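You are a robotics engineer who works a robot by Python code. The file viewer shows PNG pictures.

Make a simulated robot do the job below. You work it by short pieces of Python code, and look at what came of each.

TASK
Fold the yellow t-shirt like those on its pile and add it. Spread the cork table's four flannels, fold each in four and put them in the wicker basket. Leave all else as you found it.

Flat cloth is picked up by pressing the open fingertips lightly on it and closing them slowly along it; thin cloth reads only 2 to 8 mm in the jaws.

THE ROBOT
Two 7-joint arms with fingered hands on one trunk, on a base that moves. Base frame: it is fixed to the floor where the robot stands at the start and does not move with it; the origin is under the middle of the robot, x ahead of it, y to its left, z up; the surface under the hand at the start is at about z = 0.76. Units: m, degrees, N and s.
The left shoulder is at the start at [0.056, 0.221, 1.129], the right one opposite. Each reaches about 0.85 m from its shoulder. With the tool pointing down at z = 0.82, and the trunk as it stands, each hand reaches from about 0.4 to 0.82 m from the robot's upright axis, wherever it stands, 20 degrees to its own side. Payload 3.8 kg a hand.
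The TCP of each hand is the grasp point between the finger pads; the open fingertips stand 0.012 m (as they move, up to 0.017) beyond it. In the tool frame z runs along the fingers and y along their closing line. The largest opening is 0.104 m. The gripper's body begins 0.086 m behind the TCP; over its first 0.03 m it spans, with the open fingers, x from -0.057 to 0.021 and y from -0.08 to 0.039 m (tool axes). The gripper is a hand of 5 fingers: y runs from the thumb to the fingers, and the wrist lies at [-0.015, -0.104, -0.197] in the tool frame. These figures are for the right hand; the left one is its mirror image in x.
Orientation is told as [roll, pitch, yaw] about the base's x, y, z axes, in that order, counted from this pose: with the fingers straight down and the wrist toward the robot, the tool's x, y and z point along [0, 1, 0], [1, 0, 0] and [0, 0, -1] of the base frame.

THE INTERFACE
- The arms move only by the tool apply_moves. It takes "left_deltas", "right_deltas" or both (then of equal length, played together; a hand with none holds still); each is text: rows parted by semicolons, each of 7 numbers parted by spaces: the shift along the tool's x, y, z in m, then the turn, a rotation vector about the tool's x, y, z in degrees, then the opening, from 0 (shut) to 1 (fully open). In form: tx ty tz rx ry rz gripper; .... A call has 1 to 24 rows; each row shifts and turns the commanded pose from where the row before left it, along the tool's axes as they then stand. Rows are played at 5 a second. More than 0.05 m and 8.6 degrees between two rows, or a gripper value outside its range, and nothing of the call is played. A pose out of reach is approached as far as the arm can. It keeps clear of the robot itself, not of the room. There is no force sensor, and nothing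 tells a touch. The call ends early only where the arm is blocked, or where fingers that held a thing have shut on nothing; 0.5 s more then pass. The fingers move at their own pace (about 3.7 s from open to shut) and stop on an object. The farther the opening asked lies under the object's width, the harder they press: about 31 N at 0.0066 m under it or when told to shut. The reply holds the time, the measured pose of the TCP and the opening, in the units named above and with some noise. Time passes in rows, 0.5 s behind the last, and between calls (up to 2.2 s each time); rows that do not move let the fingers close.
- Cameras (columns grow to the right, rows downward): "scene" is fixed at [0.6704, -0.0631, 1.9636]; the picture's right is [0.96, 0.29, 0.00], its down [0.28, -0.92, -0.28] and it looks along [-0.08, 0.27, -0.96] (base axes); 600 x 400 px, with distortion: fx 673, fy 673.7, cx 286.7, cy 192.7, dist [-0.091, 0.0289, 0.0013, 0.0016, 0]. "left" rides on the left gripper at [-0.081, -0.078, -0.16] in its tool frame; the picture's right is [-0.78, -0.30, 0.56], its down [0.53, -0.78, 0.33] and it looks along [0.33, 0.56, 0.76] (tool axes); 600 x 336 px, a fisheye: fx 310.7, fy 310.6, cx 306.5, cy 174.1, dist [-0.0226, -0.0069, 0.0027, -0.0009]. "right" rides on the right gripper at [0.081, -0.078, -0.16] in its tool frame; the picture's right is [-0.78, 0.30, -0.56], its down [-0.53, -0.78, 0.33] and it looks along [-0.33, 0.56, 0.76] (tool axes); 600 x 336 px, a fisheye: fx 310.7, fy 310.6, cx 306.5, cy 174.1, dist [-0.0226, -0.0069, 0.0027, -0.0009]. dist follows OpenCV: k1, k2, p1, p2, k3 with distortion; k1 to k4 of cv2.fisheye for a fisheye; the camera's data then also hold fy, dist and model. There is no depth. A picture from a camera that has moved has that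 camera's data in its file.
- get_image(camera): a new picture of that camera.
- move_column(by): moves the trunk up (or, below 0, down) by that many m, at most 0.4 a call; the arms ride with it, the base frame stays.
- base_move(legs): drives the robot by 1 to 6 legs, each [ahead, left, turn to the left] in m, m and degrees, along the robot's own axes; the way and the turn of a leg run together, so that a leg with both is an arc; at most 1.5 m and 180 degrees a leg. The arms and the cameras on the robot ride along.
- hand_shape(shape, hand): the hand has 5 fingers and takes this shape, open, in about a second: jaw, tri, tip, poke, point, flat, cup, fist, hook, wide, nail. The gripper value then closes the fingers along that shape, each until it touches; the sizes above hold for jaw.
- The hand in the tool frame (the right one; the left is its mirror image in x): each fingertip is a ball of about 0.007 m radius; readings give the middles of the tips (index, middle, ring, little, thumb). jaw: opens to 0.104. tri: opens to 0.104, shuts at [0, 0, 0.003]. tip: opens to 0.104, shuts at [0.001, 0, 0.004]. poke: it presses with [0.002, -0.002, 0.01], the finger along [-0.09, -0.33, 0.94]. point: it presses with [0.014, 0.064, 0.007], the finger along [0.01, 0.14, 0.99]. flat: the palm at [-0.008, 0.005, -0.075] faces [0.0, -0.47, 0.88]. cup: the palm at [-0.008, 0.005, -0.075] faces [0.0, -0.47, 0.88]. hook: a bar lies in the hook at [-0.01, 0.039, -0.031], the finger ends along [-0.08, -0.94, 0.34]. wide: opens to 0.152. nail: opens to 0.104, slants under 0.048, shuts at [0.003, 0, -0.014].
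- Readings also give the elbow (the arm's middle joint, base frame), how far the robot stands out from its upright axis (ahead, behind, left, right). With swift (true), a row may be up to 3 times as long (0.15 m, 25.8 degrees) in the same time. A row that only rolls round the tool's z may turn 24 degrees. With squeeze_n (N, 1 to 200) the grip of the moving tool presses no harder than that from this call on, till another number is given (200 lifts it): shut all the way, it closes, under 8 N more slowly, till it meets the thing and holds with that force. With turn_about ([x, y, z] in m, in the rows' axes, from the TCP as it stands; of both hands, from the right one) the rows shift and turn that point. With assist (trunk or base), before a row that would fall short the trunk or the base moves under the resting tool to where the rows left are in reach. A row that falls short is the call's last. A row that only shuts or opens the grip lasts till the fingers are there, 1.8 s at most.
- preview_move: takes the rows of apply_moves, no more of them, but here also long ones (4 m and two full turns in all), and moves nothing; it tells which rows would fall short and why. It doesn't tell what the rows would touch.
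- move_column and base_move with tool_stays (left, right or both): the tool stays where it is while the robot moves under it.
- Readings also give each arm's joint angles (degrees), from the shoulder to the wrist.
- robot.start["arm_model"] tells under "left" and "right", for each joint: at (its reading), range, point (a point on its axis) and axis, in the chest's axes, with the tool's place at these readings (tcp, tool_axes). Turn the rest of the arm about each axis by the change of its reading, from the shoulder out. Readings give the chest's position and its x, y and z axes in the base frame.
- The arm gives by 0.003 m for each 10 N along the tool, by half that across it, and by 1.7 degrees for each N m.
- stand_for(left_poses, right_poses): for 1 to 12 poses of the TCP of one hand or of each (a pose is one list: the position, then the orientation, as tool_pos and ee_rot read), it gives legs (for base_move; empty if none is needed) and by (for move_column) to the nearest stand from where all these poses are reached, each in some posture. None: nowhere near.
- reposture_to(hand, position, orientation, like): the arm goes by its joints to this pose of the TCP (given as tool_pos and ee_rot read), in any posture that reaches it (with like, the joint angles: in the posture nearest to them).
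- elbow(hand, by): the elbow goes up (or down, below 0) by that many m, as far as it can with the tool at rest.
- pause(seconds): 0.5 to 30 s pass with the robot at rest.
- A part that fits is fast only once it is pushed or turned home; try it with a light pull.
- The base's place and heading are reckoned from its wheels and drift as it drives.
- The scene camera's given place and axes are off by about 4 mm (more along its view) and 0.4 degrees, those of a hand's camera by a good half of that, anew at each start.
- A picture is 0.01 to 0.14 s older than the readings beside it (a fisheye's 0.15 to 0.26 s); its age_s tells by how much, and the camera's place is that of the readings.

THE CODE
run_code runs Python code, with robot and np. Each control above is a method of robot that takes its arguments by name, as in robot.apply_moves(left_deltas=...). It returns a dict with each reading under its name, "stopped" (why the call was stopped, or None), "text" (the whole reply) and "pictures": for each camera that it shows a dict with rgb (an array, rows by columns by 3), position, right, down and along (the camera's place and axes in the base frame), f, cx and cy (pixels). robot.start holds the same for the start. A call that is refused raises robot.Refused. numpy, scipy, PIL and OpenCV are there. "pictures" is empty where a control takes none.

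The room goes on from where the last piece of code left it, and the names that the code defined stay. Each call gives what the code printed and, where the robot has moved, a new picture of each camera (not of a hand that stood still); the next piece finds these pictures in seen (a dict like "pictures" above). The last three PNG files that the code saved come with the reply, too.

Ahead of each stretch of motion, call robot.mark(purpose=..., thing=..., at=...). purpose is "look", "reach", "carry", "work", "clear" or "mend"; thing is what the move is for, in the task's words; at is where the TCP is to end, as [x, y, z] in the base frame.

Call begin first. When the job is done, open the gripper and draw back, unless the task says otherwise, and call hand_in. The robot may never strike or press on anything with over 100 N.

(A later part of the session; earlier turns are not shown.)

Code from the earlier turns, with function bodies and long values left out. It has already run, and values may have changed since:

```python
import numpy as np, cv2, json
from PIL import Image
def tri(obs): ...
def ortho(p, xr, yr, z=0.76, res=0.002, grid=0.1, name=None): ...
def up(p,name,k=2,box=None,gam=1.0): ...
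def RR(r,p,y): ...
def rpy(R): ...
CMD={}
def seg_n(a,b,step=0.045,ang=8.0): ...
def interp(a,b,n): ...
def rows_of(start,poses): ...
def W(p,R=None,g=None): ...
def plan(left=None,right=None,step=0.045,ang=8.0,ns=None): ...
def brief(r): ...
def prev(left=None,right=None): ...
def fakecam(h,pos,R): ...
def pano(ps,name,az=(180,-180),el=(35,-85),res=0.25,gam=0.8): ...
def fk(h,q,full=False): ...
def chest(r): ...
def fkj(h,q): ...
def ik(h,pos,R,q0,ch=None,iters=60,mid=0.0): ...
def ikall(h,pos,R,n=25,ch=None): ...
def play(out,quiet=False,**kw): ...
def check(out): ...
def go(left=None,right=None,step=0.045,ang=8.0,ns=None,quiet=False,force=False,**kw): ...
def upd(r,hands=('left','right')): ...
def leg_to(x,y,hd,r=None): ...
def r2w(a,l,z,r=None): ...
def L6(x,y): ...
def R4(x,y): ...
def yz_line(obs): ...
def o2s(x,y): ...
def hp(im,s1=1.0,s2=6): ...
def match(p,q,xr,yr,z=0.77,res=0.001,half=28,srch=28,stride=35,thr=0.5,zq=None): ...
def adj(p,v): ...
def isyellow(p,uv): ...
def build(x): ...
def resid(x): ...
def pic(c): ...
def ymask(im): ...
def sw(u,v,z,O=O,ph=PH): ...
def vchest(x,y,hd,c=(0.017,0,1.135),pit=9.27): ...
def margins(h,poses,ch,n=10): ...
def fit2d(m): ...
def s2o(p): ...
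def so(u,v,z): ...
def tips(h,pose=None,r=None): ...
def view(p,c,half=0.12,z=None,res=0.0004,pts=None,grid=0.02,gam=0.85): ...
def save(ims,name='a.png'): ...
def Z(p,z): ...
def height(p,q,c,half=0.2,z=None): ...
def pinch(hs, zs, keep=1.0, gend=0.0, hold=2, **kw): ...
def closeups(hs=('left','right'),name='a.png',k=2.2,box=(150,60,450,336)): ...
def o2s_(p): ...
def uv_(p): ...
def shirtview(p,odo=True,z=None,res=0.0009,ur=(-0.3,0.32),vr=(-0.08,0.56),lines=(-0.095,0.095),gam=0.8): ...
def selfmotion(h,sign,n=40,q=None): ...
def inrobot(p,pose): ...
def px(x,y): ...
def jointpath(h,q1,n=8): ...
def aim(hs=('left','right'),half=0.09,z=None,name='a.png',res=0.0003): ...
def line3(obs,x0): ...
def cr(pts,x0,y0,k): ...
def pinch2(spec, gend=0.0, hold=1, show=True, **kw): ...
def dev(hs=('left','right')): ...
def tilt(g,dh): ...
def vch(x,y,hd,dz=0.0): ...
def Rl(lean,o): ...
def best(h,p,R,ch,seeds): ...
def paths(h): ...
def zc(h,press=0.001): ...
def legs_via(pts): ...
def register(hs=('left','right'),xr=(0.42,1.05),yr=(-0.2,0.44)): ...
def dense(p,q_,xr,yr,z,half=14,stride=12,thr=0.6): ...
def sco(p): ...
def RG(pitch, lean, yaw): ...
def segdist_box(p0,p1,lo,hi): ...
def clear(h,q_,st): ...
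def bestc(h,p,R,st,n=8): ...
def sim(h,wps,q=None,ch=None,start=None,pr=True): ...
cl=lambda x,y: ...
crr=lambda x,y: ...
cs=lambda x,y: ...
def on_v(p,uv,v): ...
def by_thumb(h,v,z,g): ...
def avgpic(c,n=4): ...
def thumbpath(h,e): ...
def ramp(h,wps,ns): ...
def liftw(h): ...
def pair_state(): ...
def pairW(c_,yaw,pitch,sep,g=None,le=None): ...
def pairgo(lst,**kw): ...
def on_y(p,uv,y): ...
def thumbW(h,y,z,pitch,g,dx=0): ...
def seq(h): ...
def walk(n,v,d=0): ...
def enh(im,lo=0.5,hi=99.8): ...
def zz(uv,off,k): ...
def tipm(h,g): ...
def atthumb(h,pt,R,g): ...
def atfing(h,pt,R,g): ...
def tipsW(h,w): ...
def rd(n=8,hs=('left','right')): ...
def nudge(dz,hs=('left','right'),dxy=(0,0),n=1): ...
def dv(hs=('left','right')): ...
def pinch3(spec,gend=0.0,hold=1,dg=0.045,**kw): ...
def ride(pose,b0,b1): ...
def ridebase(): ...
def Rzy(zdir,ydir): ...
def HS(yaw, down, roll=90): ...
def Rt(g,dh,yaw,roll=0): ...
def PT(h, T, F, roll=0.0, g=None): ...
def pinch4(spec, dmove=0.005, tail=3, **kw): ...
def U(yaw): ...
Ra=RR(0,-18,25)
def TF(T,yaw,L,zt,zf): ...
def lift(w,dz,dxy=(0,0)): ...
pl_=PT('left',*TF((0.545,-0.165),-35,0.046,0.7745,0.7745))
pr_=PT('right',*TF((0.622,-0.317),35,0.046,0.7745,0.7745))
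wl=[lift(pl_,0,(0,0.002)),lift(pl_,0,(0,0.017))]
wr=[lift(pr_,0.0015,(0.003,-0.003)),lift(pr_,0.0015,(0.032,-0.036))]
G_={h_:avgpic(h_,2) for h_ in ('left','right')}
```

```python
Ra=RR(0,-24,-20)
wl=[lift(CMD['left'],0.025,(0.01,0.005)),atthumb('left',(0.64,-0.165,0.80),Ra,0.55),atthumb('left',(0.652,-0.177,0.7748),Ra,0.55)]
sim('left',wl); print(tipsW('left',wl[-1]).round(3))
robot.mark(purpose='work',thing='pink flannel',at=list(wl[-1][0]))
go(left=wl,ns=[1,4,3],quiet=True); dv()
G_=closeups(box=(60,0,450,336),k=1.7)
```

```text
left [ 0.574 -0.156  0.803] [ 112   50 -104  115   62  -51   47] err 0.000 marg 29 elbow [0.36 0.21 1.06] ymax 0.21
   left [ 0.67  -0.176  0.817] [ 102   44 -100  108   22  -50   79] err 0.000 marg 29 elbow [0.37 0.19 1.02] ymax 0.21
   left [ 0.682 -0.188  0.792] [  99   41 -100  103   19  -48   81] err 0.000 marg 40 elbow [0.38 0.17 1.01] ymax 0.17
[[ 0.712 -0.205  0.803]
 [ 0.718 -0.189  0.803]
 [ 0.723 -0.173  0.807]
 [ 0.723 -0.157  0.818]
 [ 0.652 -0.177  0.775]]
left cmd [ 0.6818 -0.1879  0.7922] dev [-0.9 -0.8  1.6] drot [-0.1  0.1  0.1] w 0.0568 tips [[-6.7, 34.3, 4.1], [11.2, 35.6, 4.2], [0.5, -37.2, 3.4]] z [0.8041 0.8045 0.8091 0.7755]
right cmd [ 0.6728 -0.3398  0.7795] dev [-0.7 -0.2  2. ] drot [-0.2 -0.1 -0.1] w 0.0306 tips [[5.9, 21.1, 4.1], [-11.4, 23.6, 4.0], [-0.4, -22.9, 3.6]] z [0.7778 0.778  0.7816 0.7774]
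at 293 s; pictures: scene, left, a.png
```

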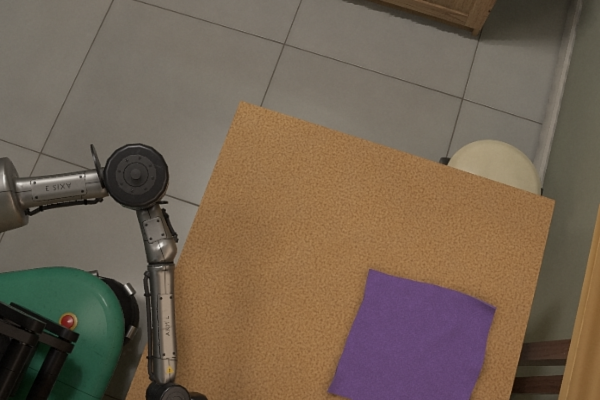

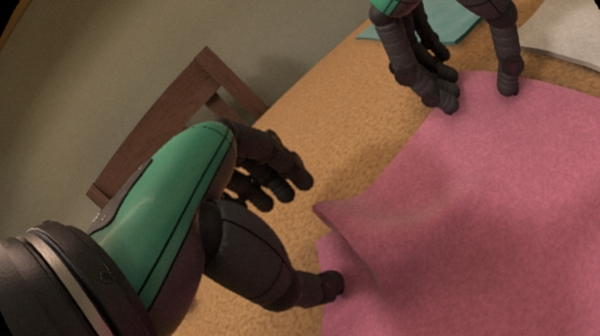

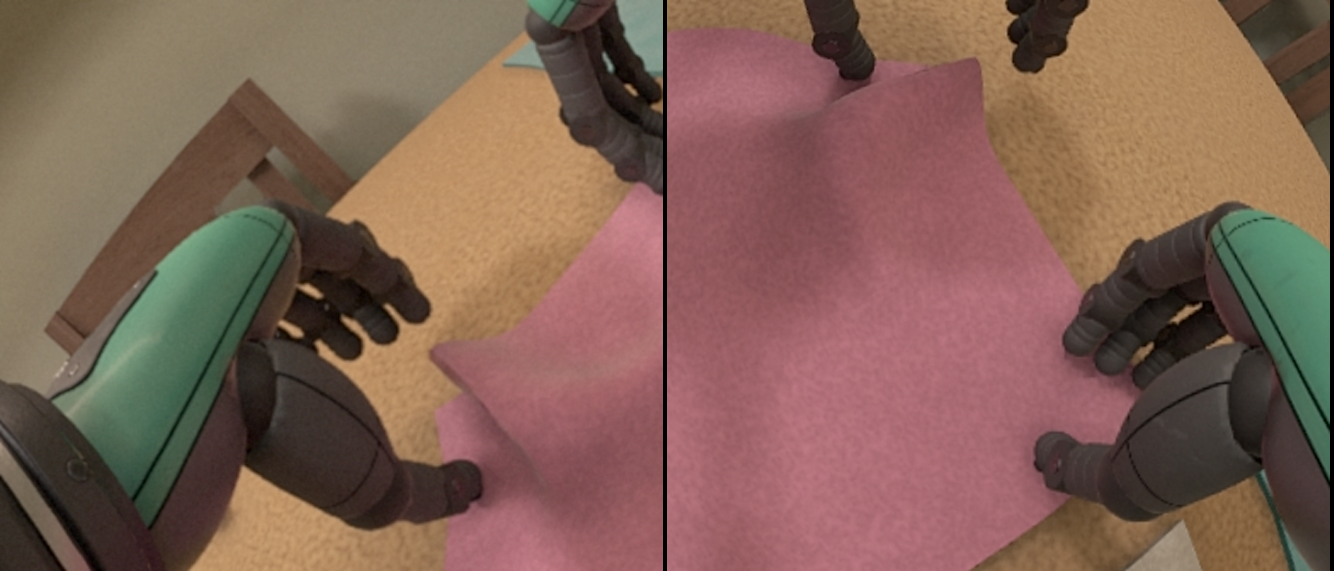

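```python
robot.mark(purpose='work',thing='pink flannel',at=[0.692,-0.15,0.793])
cl=list(CMD['left']); cr=list(CMD['right'])
go(left=[lift(cl,0.0005,(0.012,0.038)),W((0.67,-0.135,0.86),(0,-8,-15),0.5)],right=[None,W((0.665,-0.365,0.86),(0,-8,15),0.5)],ns=[5,4],quiet=True)
G_={h_:avgpic(h_,2) for h_ in ('left','right')}
save([enh(ortho(G_[h_],(0.44,0.76),(-0.40,-0.10),z=0.768,res=0.00048,grid=0.05)) for h_ in ('left','right')],'a.png')
```

```text
at 295 s; pictures: scene, right, left, a.png
```

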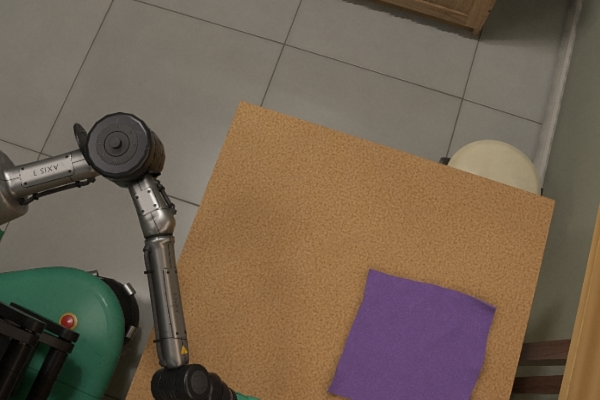

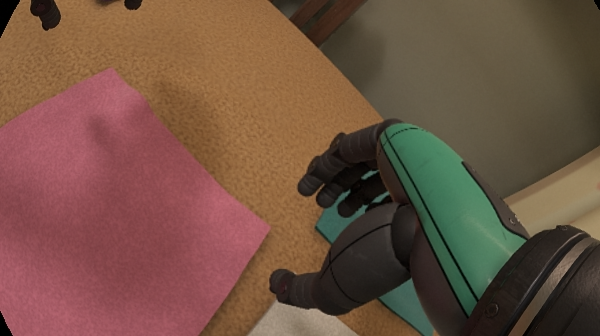

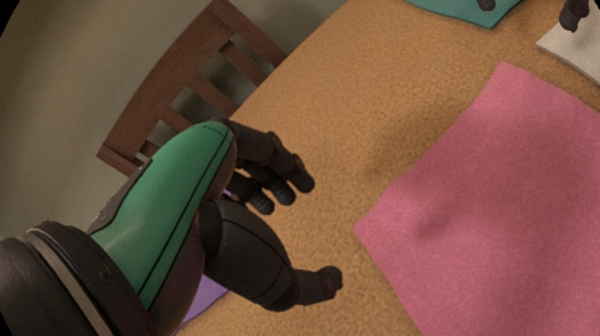

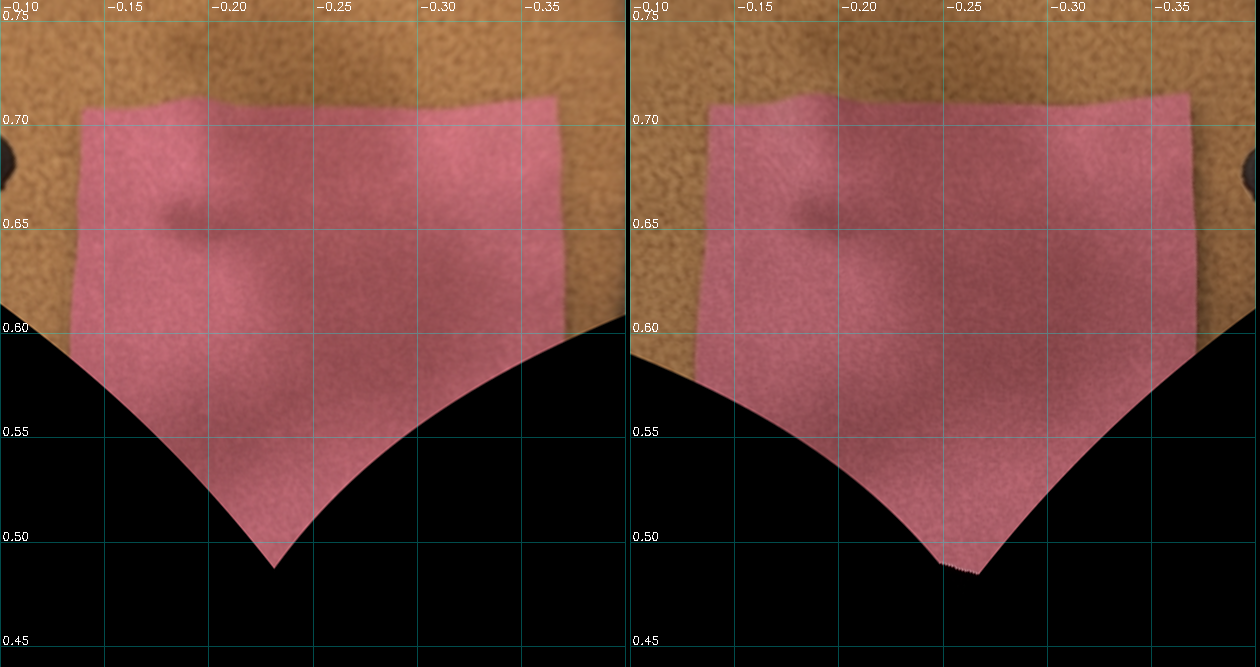

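```python
def FT(F,yaw,L,zt,zf):
    F=np.array([F[0],F[1],zf]); T=F-U(yaw)*L; T[2]=zt; return T,F
TL,FL_=FT((0.703,-0.160),-12,0.050,0.7742,0.7745); TR,FR_=FT((0.707,-0.345),12,0.050,0.7764,0.7767)
pl_=PT('left',TL,FL_); pr_=PT('right',TR,FR_)
print(tipsW('left',pl_).round(4)); print(tipsW('right',pr_).round(4))
robot.mark(purpose='reach',thing='pink flannel',at=list(pr_[0]))
go(left=[lift(pl_,0.015),pl_],right=[lift(pr_,0.015),pr_],ns=[4,2],quiet=True); dv()
G_=aim(half=0.07,z=0.768,res=0.00025)
```

```text
[[ 0.7018 -0.1659  0.7744]
 [ 0.7053 -0.1492  0.7744]
 [ 0.7087 -0.1326  0.7781]
 [ 0.7116 -0.1179  0.7904]
 [ 0.6541 -0.1496  0.7743]]
[[ 0.7058 -0.3391  0.7766]
 [ 0.7093 -0.3558  0.7766]
 [ 0.7127 -0.3724  0.7803]
 [ 0.7156 -0.3871  0.7926]
 [ 0.6581 -0.3554  0.7765]]
left cmd [ 0.6785 -0.1548  0.7778] dev [-0.1 -0.   1.3] drot [-0.1 -0.1 -0.1] w 0.0354 tips [[-5.8, 24.6, 3.8], [11.0, 25.0, 4.1], [-0.1, -25.5, 3.2]] z [0.7759 0.7756 0.7797 0.7753]
right cmd [ 0.6825 -0.3502  0.78  ] dev [-0.9 -0.2  1.3] drot [-0.2 -0.   0.1] w 0.035 tips [[5.8, 24.7, 4.0], [-11.0, 25.6, 3.4], [0.2, -24.7, 2.8]] z [0.7779 0.7786 0.7833 0.7779]
at 297 s; pictures: scene, right, left, a.png
```

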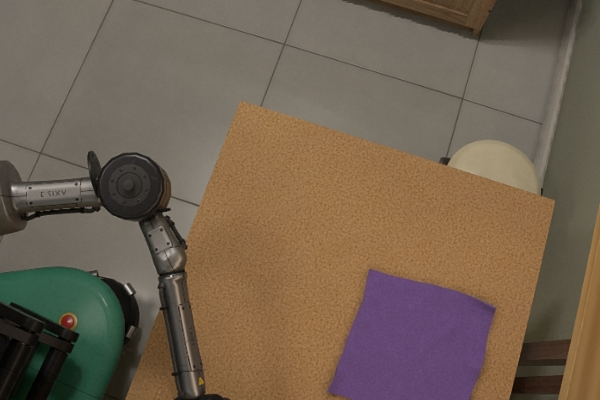

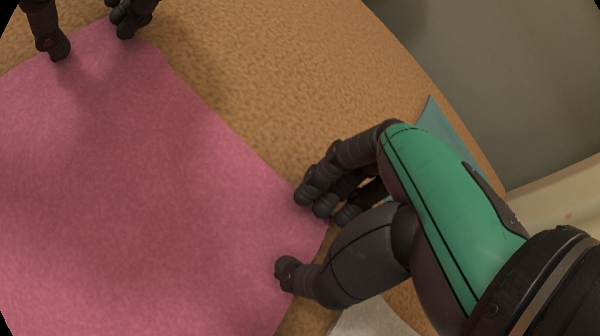

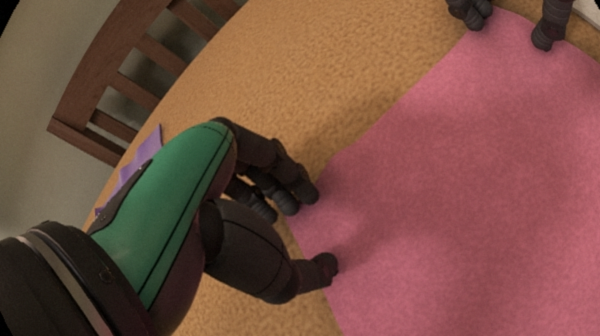

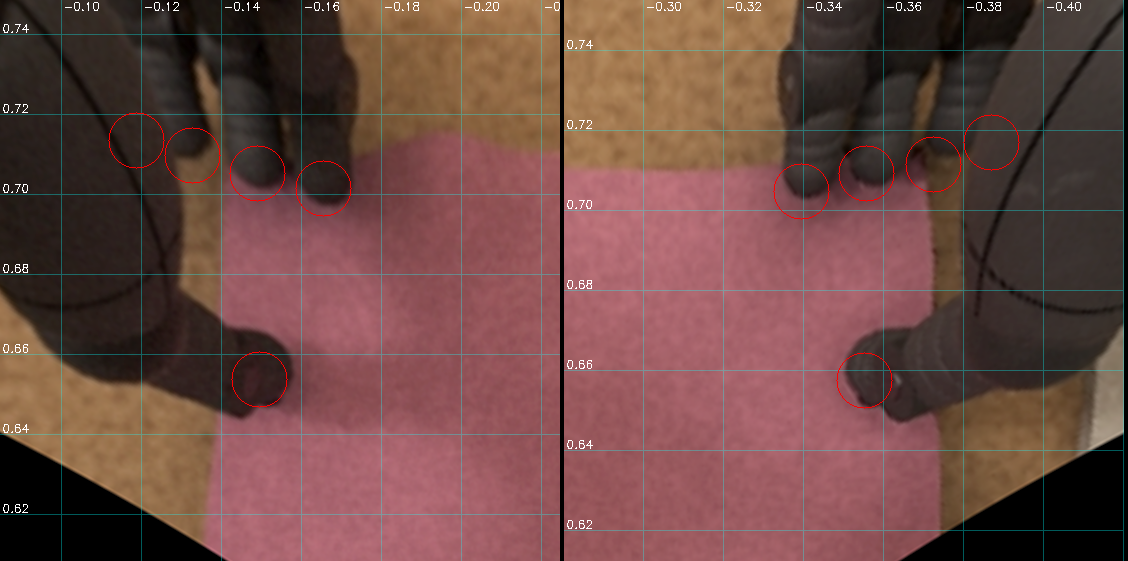

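```python
def endTF(T,F,yaw,L=0.021,keepF_lat=None):
    # thumb stays along the edge normal, fingers come straight in
    n_=U(keepF_lat if keepF_lat is not None else 0); T1=T.copy(); d=(F-T)@n_
    F1=F-n_*(d-L*(U(yaw)@n_)); T1=F1-U(yaw)*L; T1[2]=T[2]; F1[2]=F[2]-0.0003
    return T1,F1
robot.mark(purpose='work',thing='pink flannel',at=[0.668,-0.347,0.78])
pinch4({'left':(TL,FL_)+endTF(TL,FL_,-12),'right':(TR,FR_)+endTF(TR,FR_,12)},tail=4,squeeze_n=10)
G_=closeups(box=(60,0,450,336),k=1.7)
```

```text
left cmd [ 0.6642 -0.1578  0.7777] dev [-0.  -0.   0.5] drot [ 0.3  0.1 -0.2] w 0.0109 tips [[-5.7, 10.9, 3.2], [11.3, 9.6, 3.4], [-0.8, -6.2, -0.4]] z [0.7754 0.7751 0.7784 0.7784]
right cmd [ 0.6682 -0.3472  0.7799] dev [ 0.1 -0.4  1. ] drot [-0.2  0.1  0.1] w 0.0116 tips [[6.9, 9.9, 2.2], [-10.7, 11.4, 2.1], [1.4, -7.4, 0.1]] z [0.7791 0.7793 0.7801 0.7805]
at 300 s; pictures: scene, right, left, a.png
```

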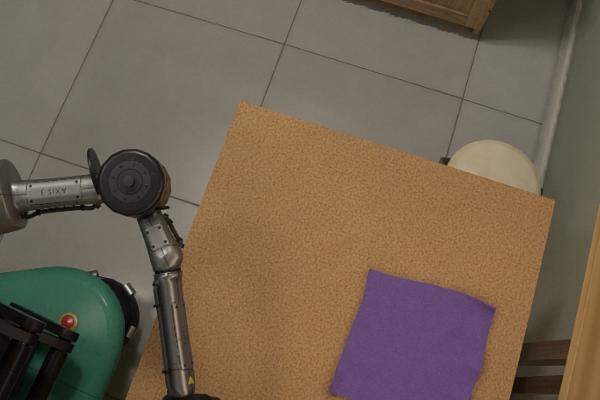

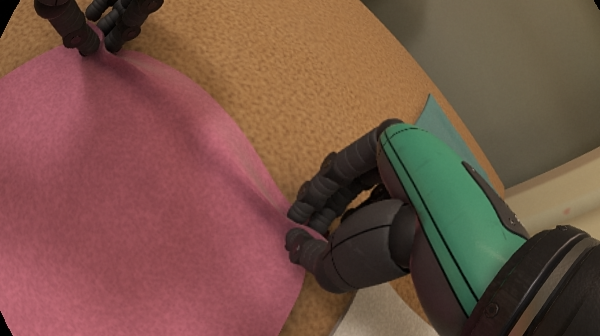

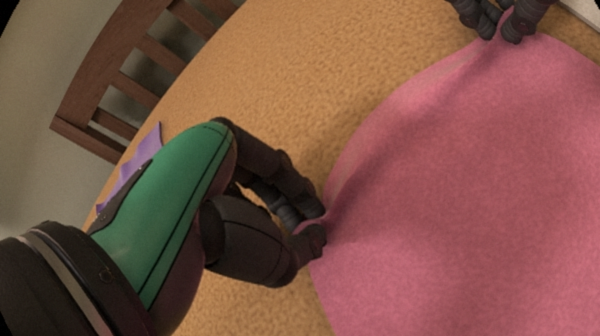

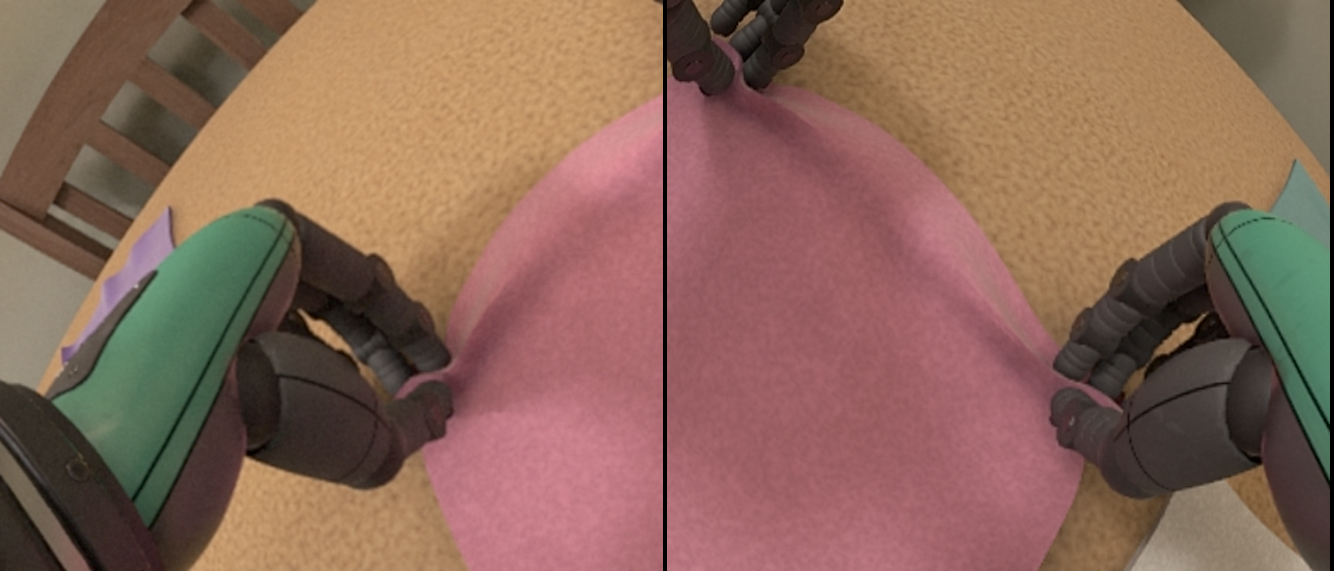

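```python
arc=[(0.660,0.805,-6),(0.635,0.838,-14),(0.59,0.845,-24),(0.55,0.825,-34),(0.53,0.803,-38)]
wl=[W((x_,-0.1615,z_),(0,p_,-12)) for x_,z_,p_ in arc]; wr=[W((x_+0.004,-0.347,z_+0.002),(0,p_,12)) for x_,z_,p_ in arc]
sim('left',wl); sim('right',wr)
robot.mark(purpose='work',thing='pink flannel',at=list(wr[-1][0]))
go(left=wl,right=wr,ns=[2,2,2,2,2],quiet=True); dv()
G_={h_:avgpic(h_,2) for h_ in ('left','right')}
save([enh(ortho(G_[h_],(0.42,0.68),(-0.41,-0.10),z=0.768,res=0.00048,grid=0.05)) for h_ in ('left','right')],'a.png')
up(G_['left'],'l.png',gam=0.9); up(G_['right'],'r.png',gam=0.9)
```

```text
left [ 0.66  -0.162  0.805] [ 109   38 -102  101   50  -59   70] err 0.000 marg 43 elbow [0.39 0.16 1.05] ymax 0.16
   left [ 0.635 -0.162  0.838] [ 111   44 -102  113   40  -62   79] err 0.000 marg 31 elbow [0.37 0.19 1.06] ymax 0.19
   left [ 0.59  -0.162  0.845] [ 109   48 -104  127   22  -69   91] err 0.000 marg 16 elbow [0.36 0.21 1.05] ymax 0.21
   left [ 0.55  -0.162  0.825] [ 102   49 -110  136   -1  -78  101] err 0.000 marg 8 elbow [0.36 0.21 1.02] ymax 0.21
   left [ 0.53  -0.162  0.803] [  97   48 -115  137  -13  -83  105] err 0.000 marg 7 elbow [0.36 0.21 1.  ] ymax 0.21
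   right [ 0.664 -0.347  0.807] [ 81  40 -66  96  47 -63  38] err 0.000 marg 48 elbow [ 0.3  -0.6   0.95] ymax -0.60
   right [ 0.639 -0.347  0.84 ] [ 79  47 -65 109  41 -61  45] err 0.000 marg 35 elbow [ 0.27 -0.63  0.96] ymax -0.63
   right [ 0.594 -0.347  0.847] [ 71  57 -63 125  26 -57  57] err 0.000 marg 19 elbow [ 0.22 -0.66  0.95] ymax -0.64
   right [ 0.554 -0.347  0.827] [ 58  64 -63 134   0 -51  73] err 0.000 marg 9 elbow [ 0.18 -0.67  0.94] ymax -0.67
   right [ 0.534 -0.347  0.805] [ 50  66 -64 136 -16 -49  82] err 0.000 marg 7 elbow [ 0.16 -0.68  0.93] ymax -0.68
left cmd [ 0.53   -0.1615  0.803 ] dev [-0.2 -0.7 -0.1] drot [ 0.1 -0.   0. ] w 0.0048 tips [[-6.6, 11.1, 3.9], [10.7, 8.5, 3.3], [-0.8, -4.6, 1.1]] z [0.8066 0.8055 0.8053 0.7992]
right cmd [ 0.534 -0.347  0.805] dev [-0.9  0.1  0.9] drot [-0.2  0.2  0.2] w 0.0105 tips [[5.1, 9.7, 4.1], [-10.7, 11.4, 2.1], [1.5, -6.2, 0.4]] z [0.8087 0.8113 0.8094 0.8018]
at 302 s; pictures: scene, right, left, a.png, l.png, r.png
```

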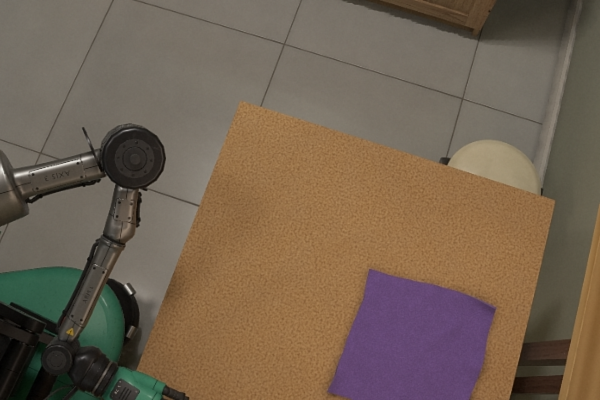

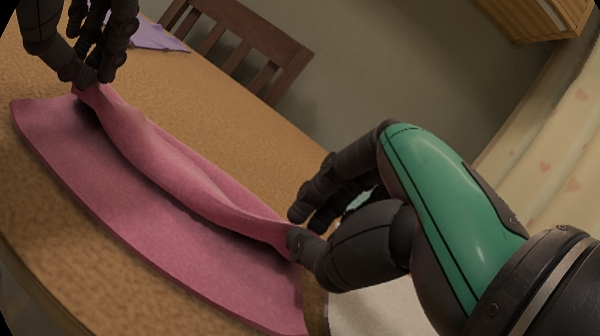

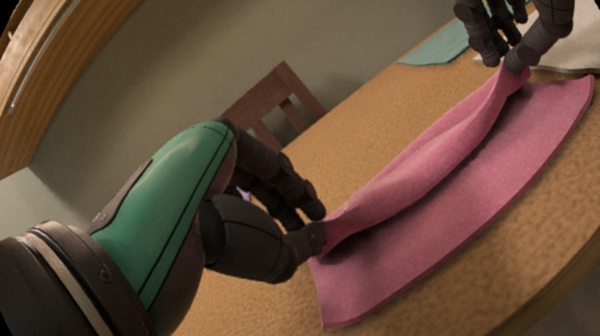

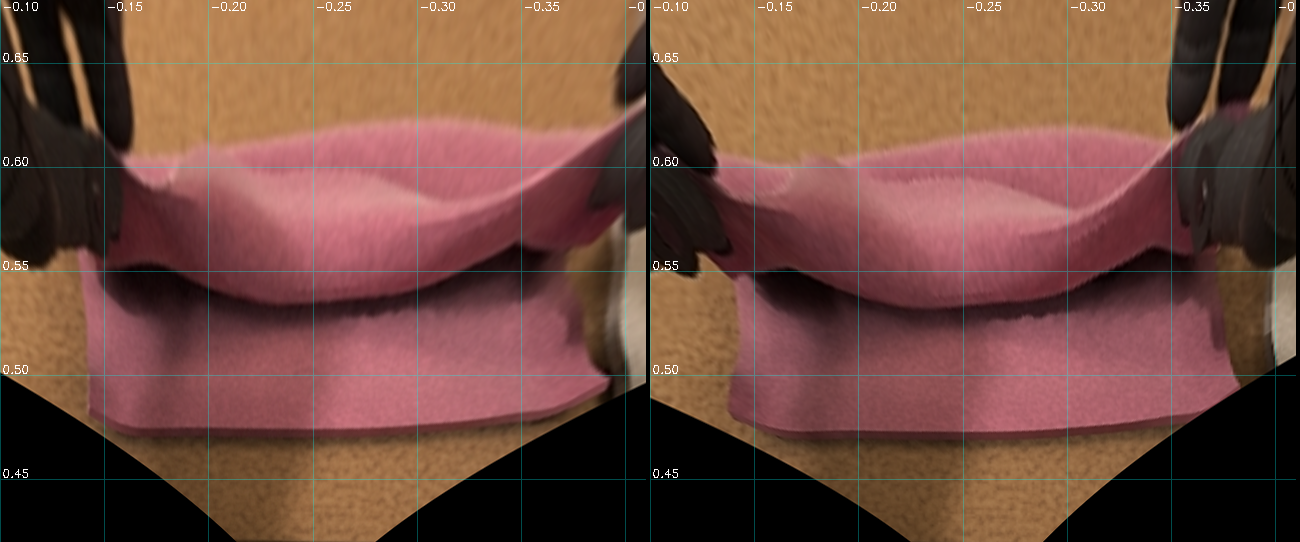

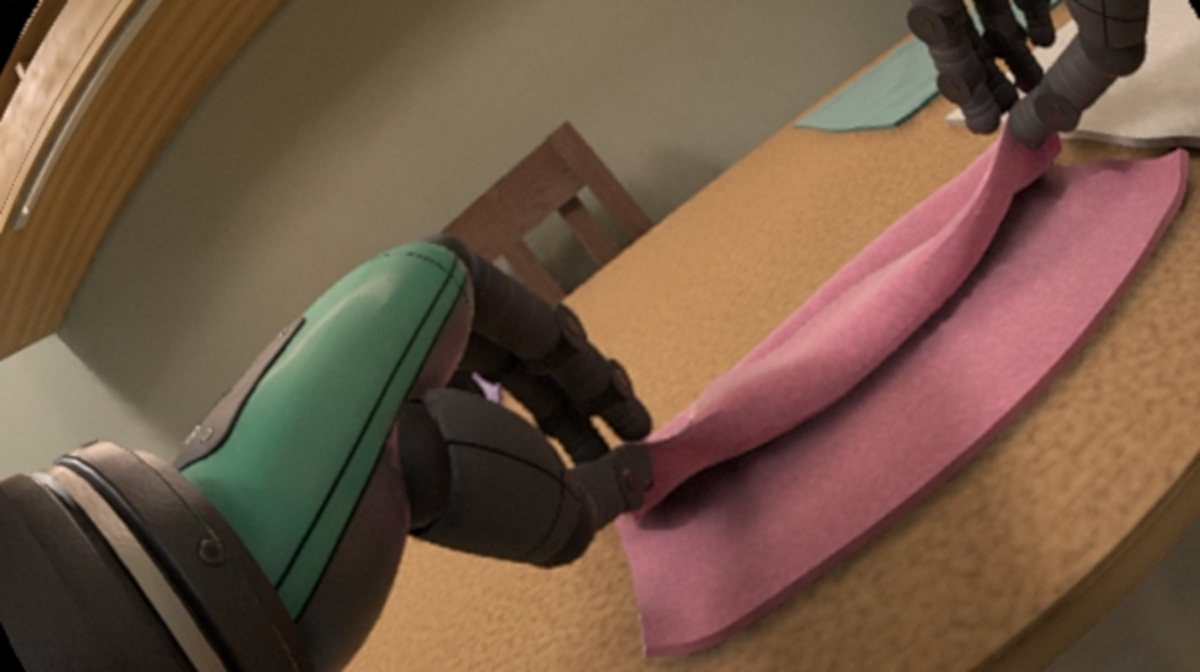

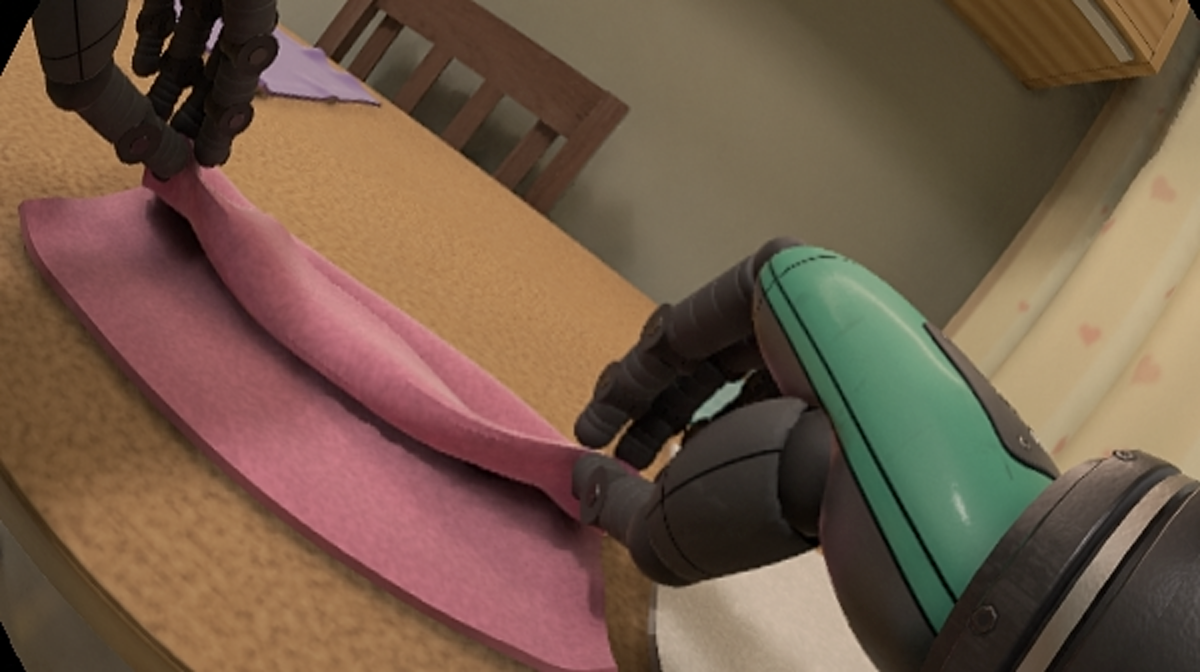

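```python
def release_rows(h,xg,yg,yaw,zc,sweep=0.05,n_dir=0):
    # zc: ball height at which the tips would touch the folded cloth
    n_=U(n_dir); G=np.array([xg,yg,0.]); w=[]
    F=G+U(yaw)*0.010; F[2]=zc+0.006; T=F-U(yaw)*0.02; T[2]=zc+0.005
    w.append(PT(h,T,F,g=0.0))
    T2=F-U(yaw)*0.044; T2[2]=zc+0.006; w.append(PT(h,T2,F))
    F3=F-n_*sweep; F3[2]=zc+0.003; T3=F3-U(yaw)*0.048; T3[2]=zc+0.006; w.append(PT(h,T3,F3))
    F4=F3-n_*0.012; F4[2]=zc+0.006; T4=F4-U(yaw)*0.05; T4[2]=zc+0.009; w.append(PT(h,T4,F4))
    return w
wl=release_rows('left',0.526,-0.161,-12,0.778); wr=release_rows('right',0.532,-0.349,12,0.7805)
sim('left',wl); sim('right',wr)
robot.mark(purpose='work',thing='pink flannel',at=list(wr[2][0]))
go(left=wl[:2],right=wr[:2],ns=[4,5],quiet=True); dv()
G_=closeups(box=(0,0,600,336),k=1.1)
```

```text
left [ 0.526 -0.161  0.787] [ 106   47 -103  128   40  -73   86] err 0.000 marg 6 elbow [0.37 0.2  1.04] ymax 0.21
   left [ 0.514 -0.158  0.787] [ 107   47 -102  128   45  -73   84] err 0.000 marg 15 elbow [0.37 0.2  1.04] ymax 0.20
   left [ 0.462 -0.158  0.786] [ 107   47 -102  135   48  -78   88] err 0.000 marg 8 elbow [0.36 0.2  1.04] ymax 0.20
   left [ 0.449 -0.158  0.789] [ 107   47 -102  138   48  -80   90] err 0.000 marg 6 elbow [0.36 0.2  1.04] ymax 0.20
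   right [ 0.532 -0.349  0.789] [ 73  57 -66 127  41 -68  52] err 0.000 marg 7 elbow [ 0.23 -0.66  0.95] ymax -0.66
   right [ 0.52  -0.352  0.79 ] [ 74  57 -66 126  46 -72  51] err 0.000 marg 17 elbow [ 0.23 -0.66  0.95] ymax -0.66
   right [ 0.468 -0.352  0.788] [ 73  61 -66 135  48 -76  54] err 0.000 marg 9 elbow [ 0.21 -0.67  0.96] ymax -0.66
   right [ 0.455 -0.352  0.791] [ 72  63 -66 138  48 -76  56] err 0.000 marg 6 elbow [ 0.2  -0.67  0.96] ymax -0.67
left cmd [ 0.5142 -0.1585  0.7875] dev [ 0.7 -1.  -0.2] drot [-0.1 -0.   0. ] w 0.0299 tips [[-5.6, 21.8, 3.5], [10.8, 24.1, 3.7], [0.2, -23.2, 3.1]] z [0.7842 0.7841 0.788  0.7838]
right cmd [ 0.5202 -0.3515  0.79  ] dev [-0.6 -0.6  0.2] drot [-0.1 -0.2  0. ] w 0.0296 tips [[6.2, 20.8, 4.7], [-10.8, 22.0, 3.0], [0.7, -21.8, 3.9]] z [0.7859 0.7877 0.7908 0.7859]
at 304 s; pictures: scene, right, left, a.png
```

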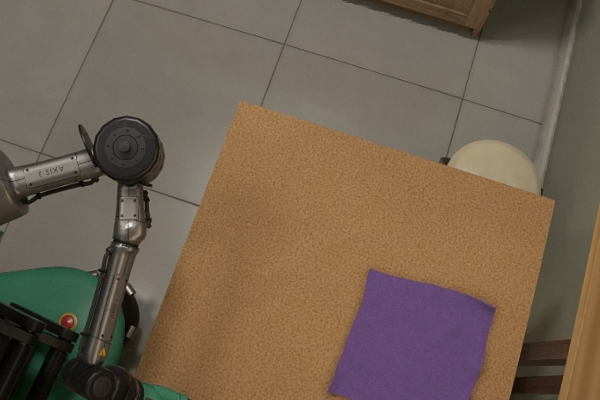

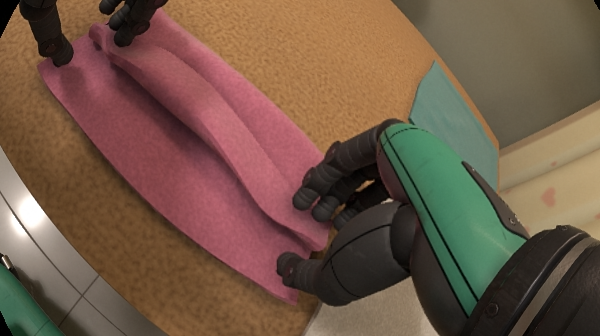

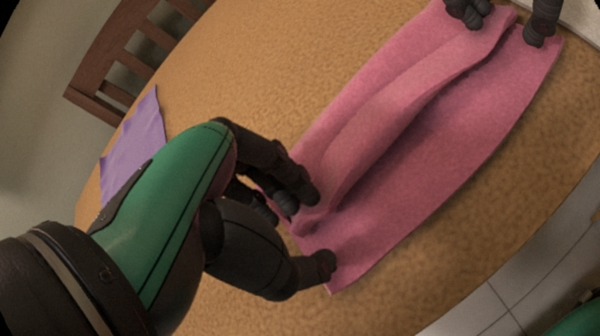

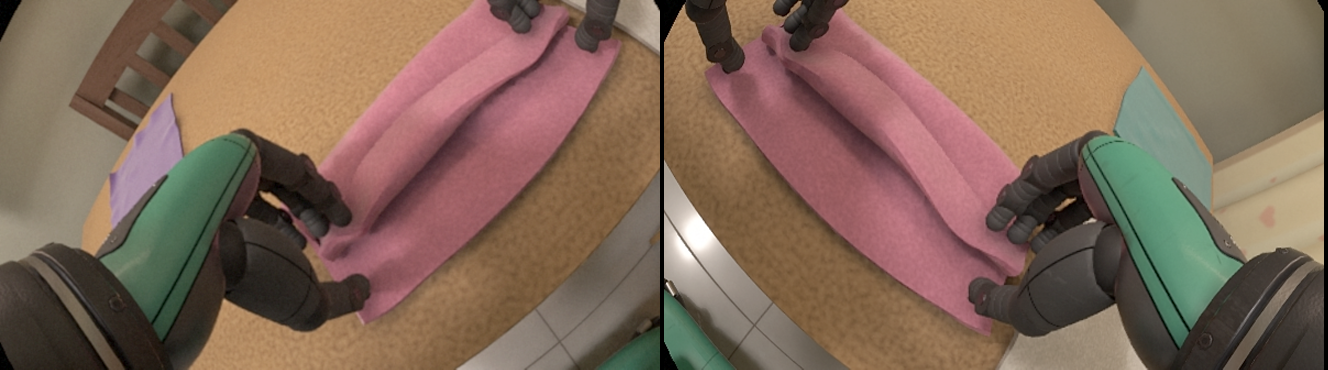

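```python
wl2=wl[2:]+[W((0.49,-0.13,0.86),(0,-3,-20),0.4)]; wr2=wr[2:]+[W((0.49,-0.38,0.86),(0,-3,20),0.4)]
sim('left',wl2); sim('right',wr2)
go(left=wl2,right=wr2,ns=[5,1,3],quiet=True)
G_={h_:avgpic(h_,2) for h_ in ('left','right')}
save([enh(ortho(G_[h_],(0.42,0.68),(-0.41,-0.10),z=0.772,res=0.00048,grid=0.05)) for h_ in ('left','right')],'a.png')
up(G_['left'],'l.png',gam=0.9); up(G_['right'],'r.png',gam=0.9)
```

```text
left [ 0.462 -0.158  0.786] [ 107   47 -102  135   48  -79   88] err 0.000 marg 8 elbow [0.36 0.2  1.04] ymax 0.20
   left [ 0.449 -0.158  0.789] [ 107   47 -102  138   48  -80   90] err 0.000 marg 6 elbow [0.36 0.2  1.04] ymax 0.20
   left [ 0.49 -0.13  0.86] [115  59 -96 138  56 -71  71] err 0.000 marg 5 elbow [0.32 0.25 1.06] ymax 0.25
   right [ 0.468 -0.352  0.788] [ 71  61 -65 135  47 -76  54] err 0.000 marg 9 elbow [ 0.21 -0.67  0.96] ymax -0.66
   right [ 0.455 -0.352  0.791] [ 71  63 -65 138  47 -76  55] err 0.000 marg 6 elbow [ 0.2  -0.67  0.96] ymax -0.67
   right [ 0.49 -0.38  0.86] [ 77  69 -57 134  62 -69  39] err 0.000 marg 7 elbow [ 0.19 -0.69  0.99] ymax -0.68
at 307 s; pictures: scene, right, left, a.png, l.png, r.png
```

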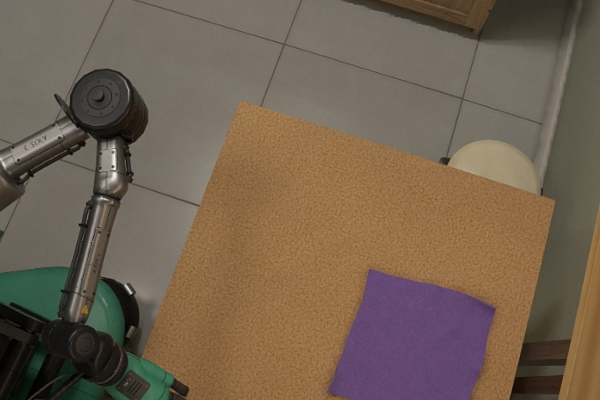

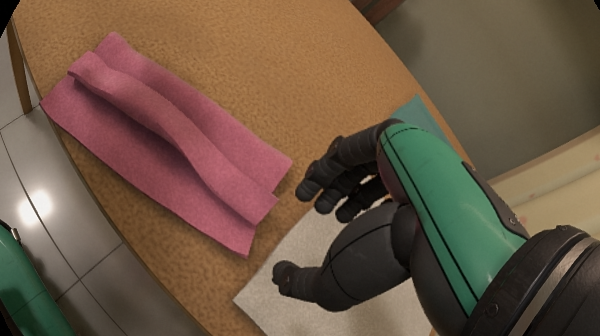

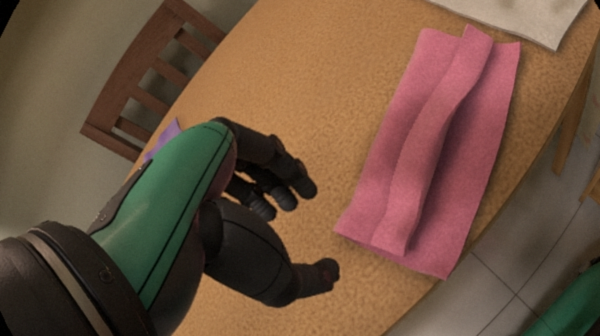

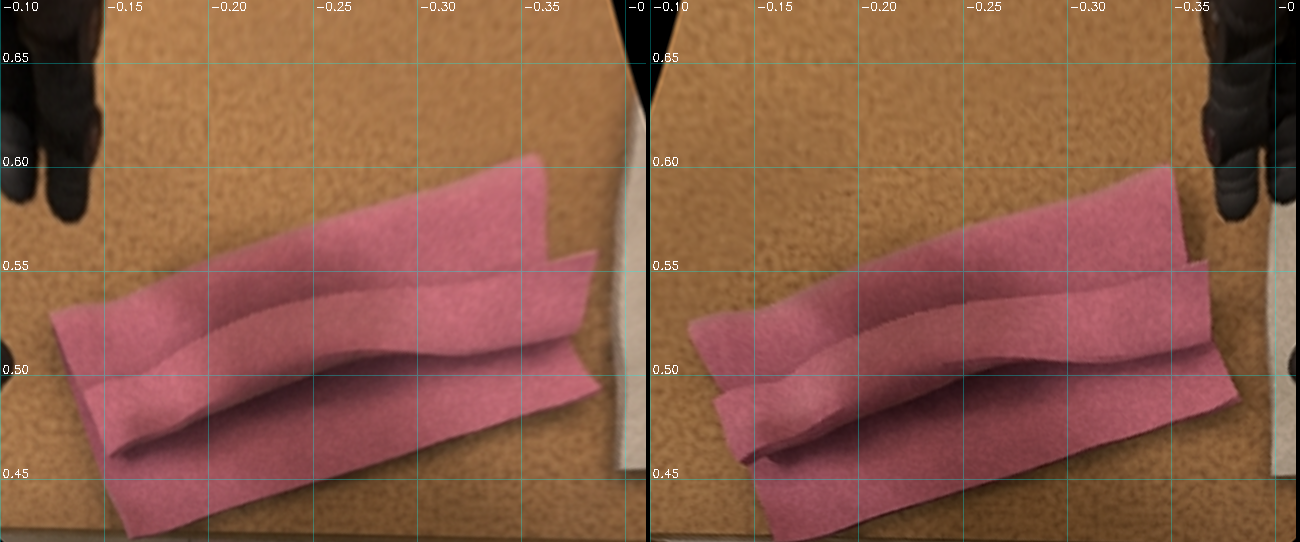

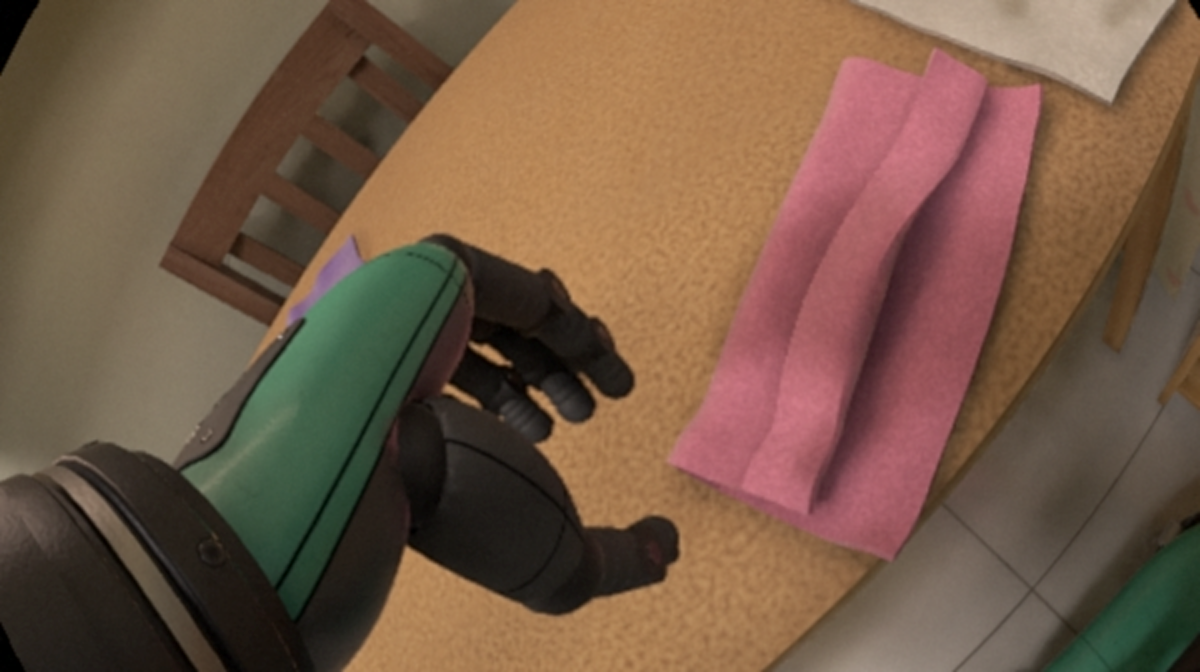

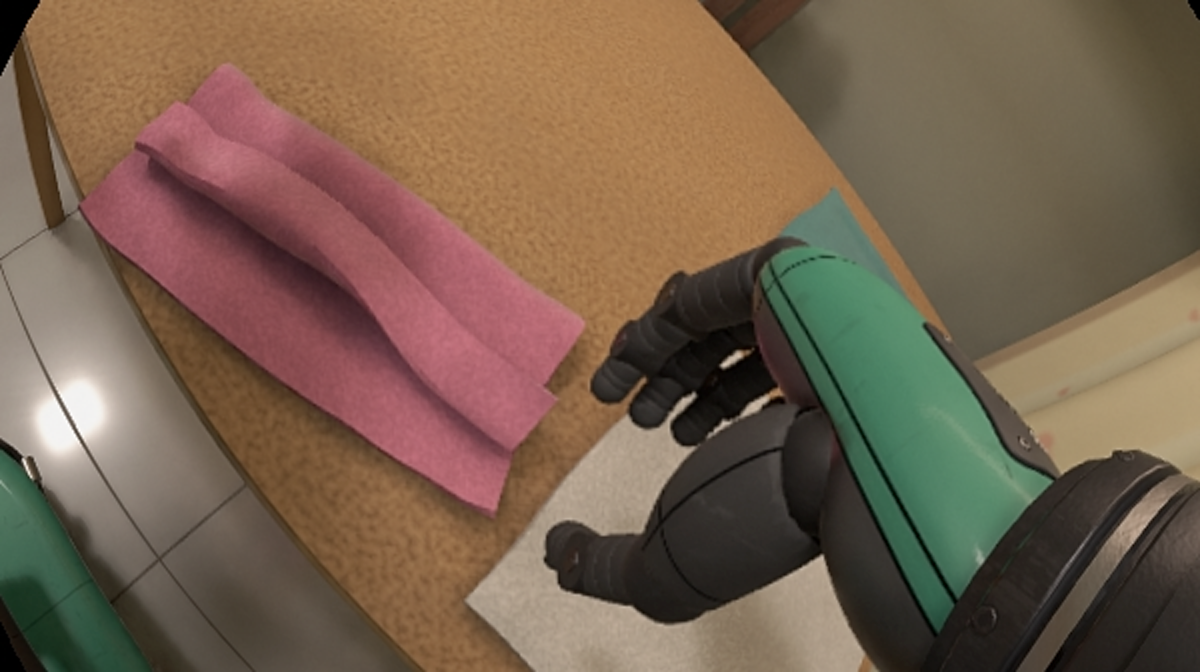

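```python
G_={h_:avgpic(h_,4) for h_ in ('left','right')}
def stereo(pa,pb,xr,yr,zr=(0.76,0.81),dz=0.001,res=0.0008,win=13):
    zs=np.arange(zr[0],zr[1],dz); sc=[]
    def prep(im):
        g=im.astype(np.float32).mean(2); return cv2.GaussianBlur(g,(0,0),0.8)-cv2.GaussianBlur(g,(0,0),6)
    for z_ in zs:
        A_=prep(ortho(pa,xr,yr,z_,res,0)); B_=prep(ortho(pb,xr,yr,z_,res,0))
        f=lambda a:cv2.GaussianBlur(a,(0,0),win/2.5)
        sc.append(f(A_*B_)/np.sqrt(f(A_*A_)*f(B_*B_)+1e-3))
    sc=np.array(sc); return zs[sc.argmax(0)],sc.max(0)
def hmap(pa,pb,xr,yr,zr=(0.76,0.81),res=0.0008,name='h.png',k=2,thr=0.35,**kw):
    Z,S_=stereo(pa,pb,xr,yr,zr,res=res,**kw)
    c_=cv2.applyColorMap(np.clip((Z-zr[0])/(zr[1]-zr[0])*255,0,255).astype(np.uint8),cv2.COLORMAP_TURBO)[:,:,::-1].copy(); c_[S_<thr]=0
    c_=cv2.resize(c_,None,fx=k,fy=k,interpolation=cv2.INTER_NEAREST)
    for x_ in np.arange(np.ceil(xr[0]/0.02)*0.02,xr[1],0.02):
        for y_ in np.arange(np.ceil(yr[0]/0.02)*0.02,yr[1],0.02):
            i,j=int((xr[1]-x_)/res),int((yr[1]-y_)/res)
            if i<Z.shape[0] and j<Z.shape[1] and S_[i,j]>thr: cv2.putText(c_,'%d'%round((Z[i,j]-0.7)*1000),(j*k-8,i*k+4),0,0.42,(255,255,255),1)
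    for x_ in np.arange(np.ceil(xr[0]/0.02)*0.02,xr[1],0.02): cv2.putText(c_,'%.2f'%x_,(0,int((xr[1]-x_)/res*k)-8),0,0.36,(0,0,0),1)
    for y_ in np.arange(np.ceil(yr[0]/0.04)*0.04,yr[1],0.04): cv2.putText(c_,'%.2f'%y_,(int((yr[1]-y_)/res*k)-16,10),0,0.36,(0,0,0),1)
    Image.fromarray(c_).save(name); return Z,S_
hmap(G_['left'],G_['right'],(0.41,0.63),(-0.41,-0.10),k=3);
for k_,(ur,ul) in {'flapR':((557,398),(935,48)),'flapL':((178,101),(743,487)),'curlR':((512,451),(987,80)),'curlL':((137,146),(809,513)),'foldR':((585,324),(846,58)),'foldL':((228,63),(670,462)),'NR':((494,515),(1040,85)),'NL':((79,207),(892,559))}.items():
    X_,e_=tri([(G_['right'],zz(ur,(0,0),2)),(G_['left'],zz(ul,(0,0),2))]); print(k_,X_.round(4),e_)
```

```text
flapR [ 0.5391 -0.3636  0.7972] [array([ 1.4, -1. ]), array([1.1, 1. ])]
flapL [ 0.4833 -0.1434  0.7876] [array([ 1.1, -0.8]), array([1.1, 1.1])]
curlR [ 0.5134 -0.368   0.7818] [array([ 1.4, -1.1]), array([1.2, 1. ])]
curlL [ 0.4563 -0.1539  0.7825] [array([ 1.2, -0.9]), array([1.3, 1.2])]
foldR [ 0.5943 -0.3494  0.7815] [array([ 1.5, -1.1]), array([1.2, 1.1])]
foldL [ 0.5209 -0.1268  0.7815] [array([ 1. , -0.7]), array([1. , 0.9])]
NR [ 0.4888 -0.3821  0.7776] [array([ 1.8, -1.6]), array([1.6, 1.3])]
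NL [ 0.4202 -0.1625  0.7741] [array([ 1.3, -0.9]), array([1.3, 1.2])]
at 307 s; pictures: h.png
```

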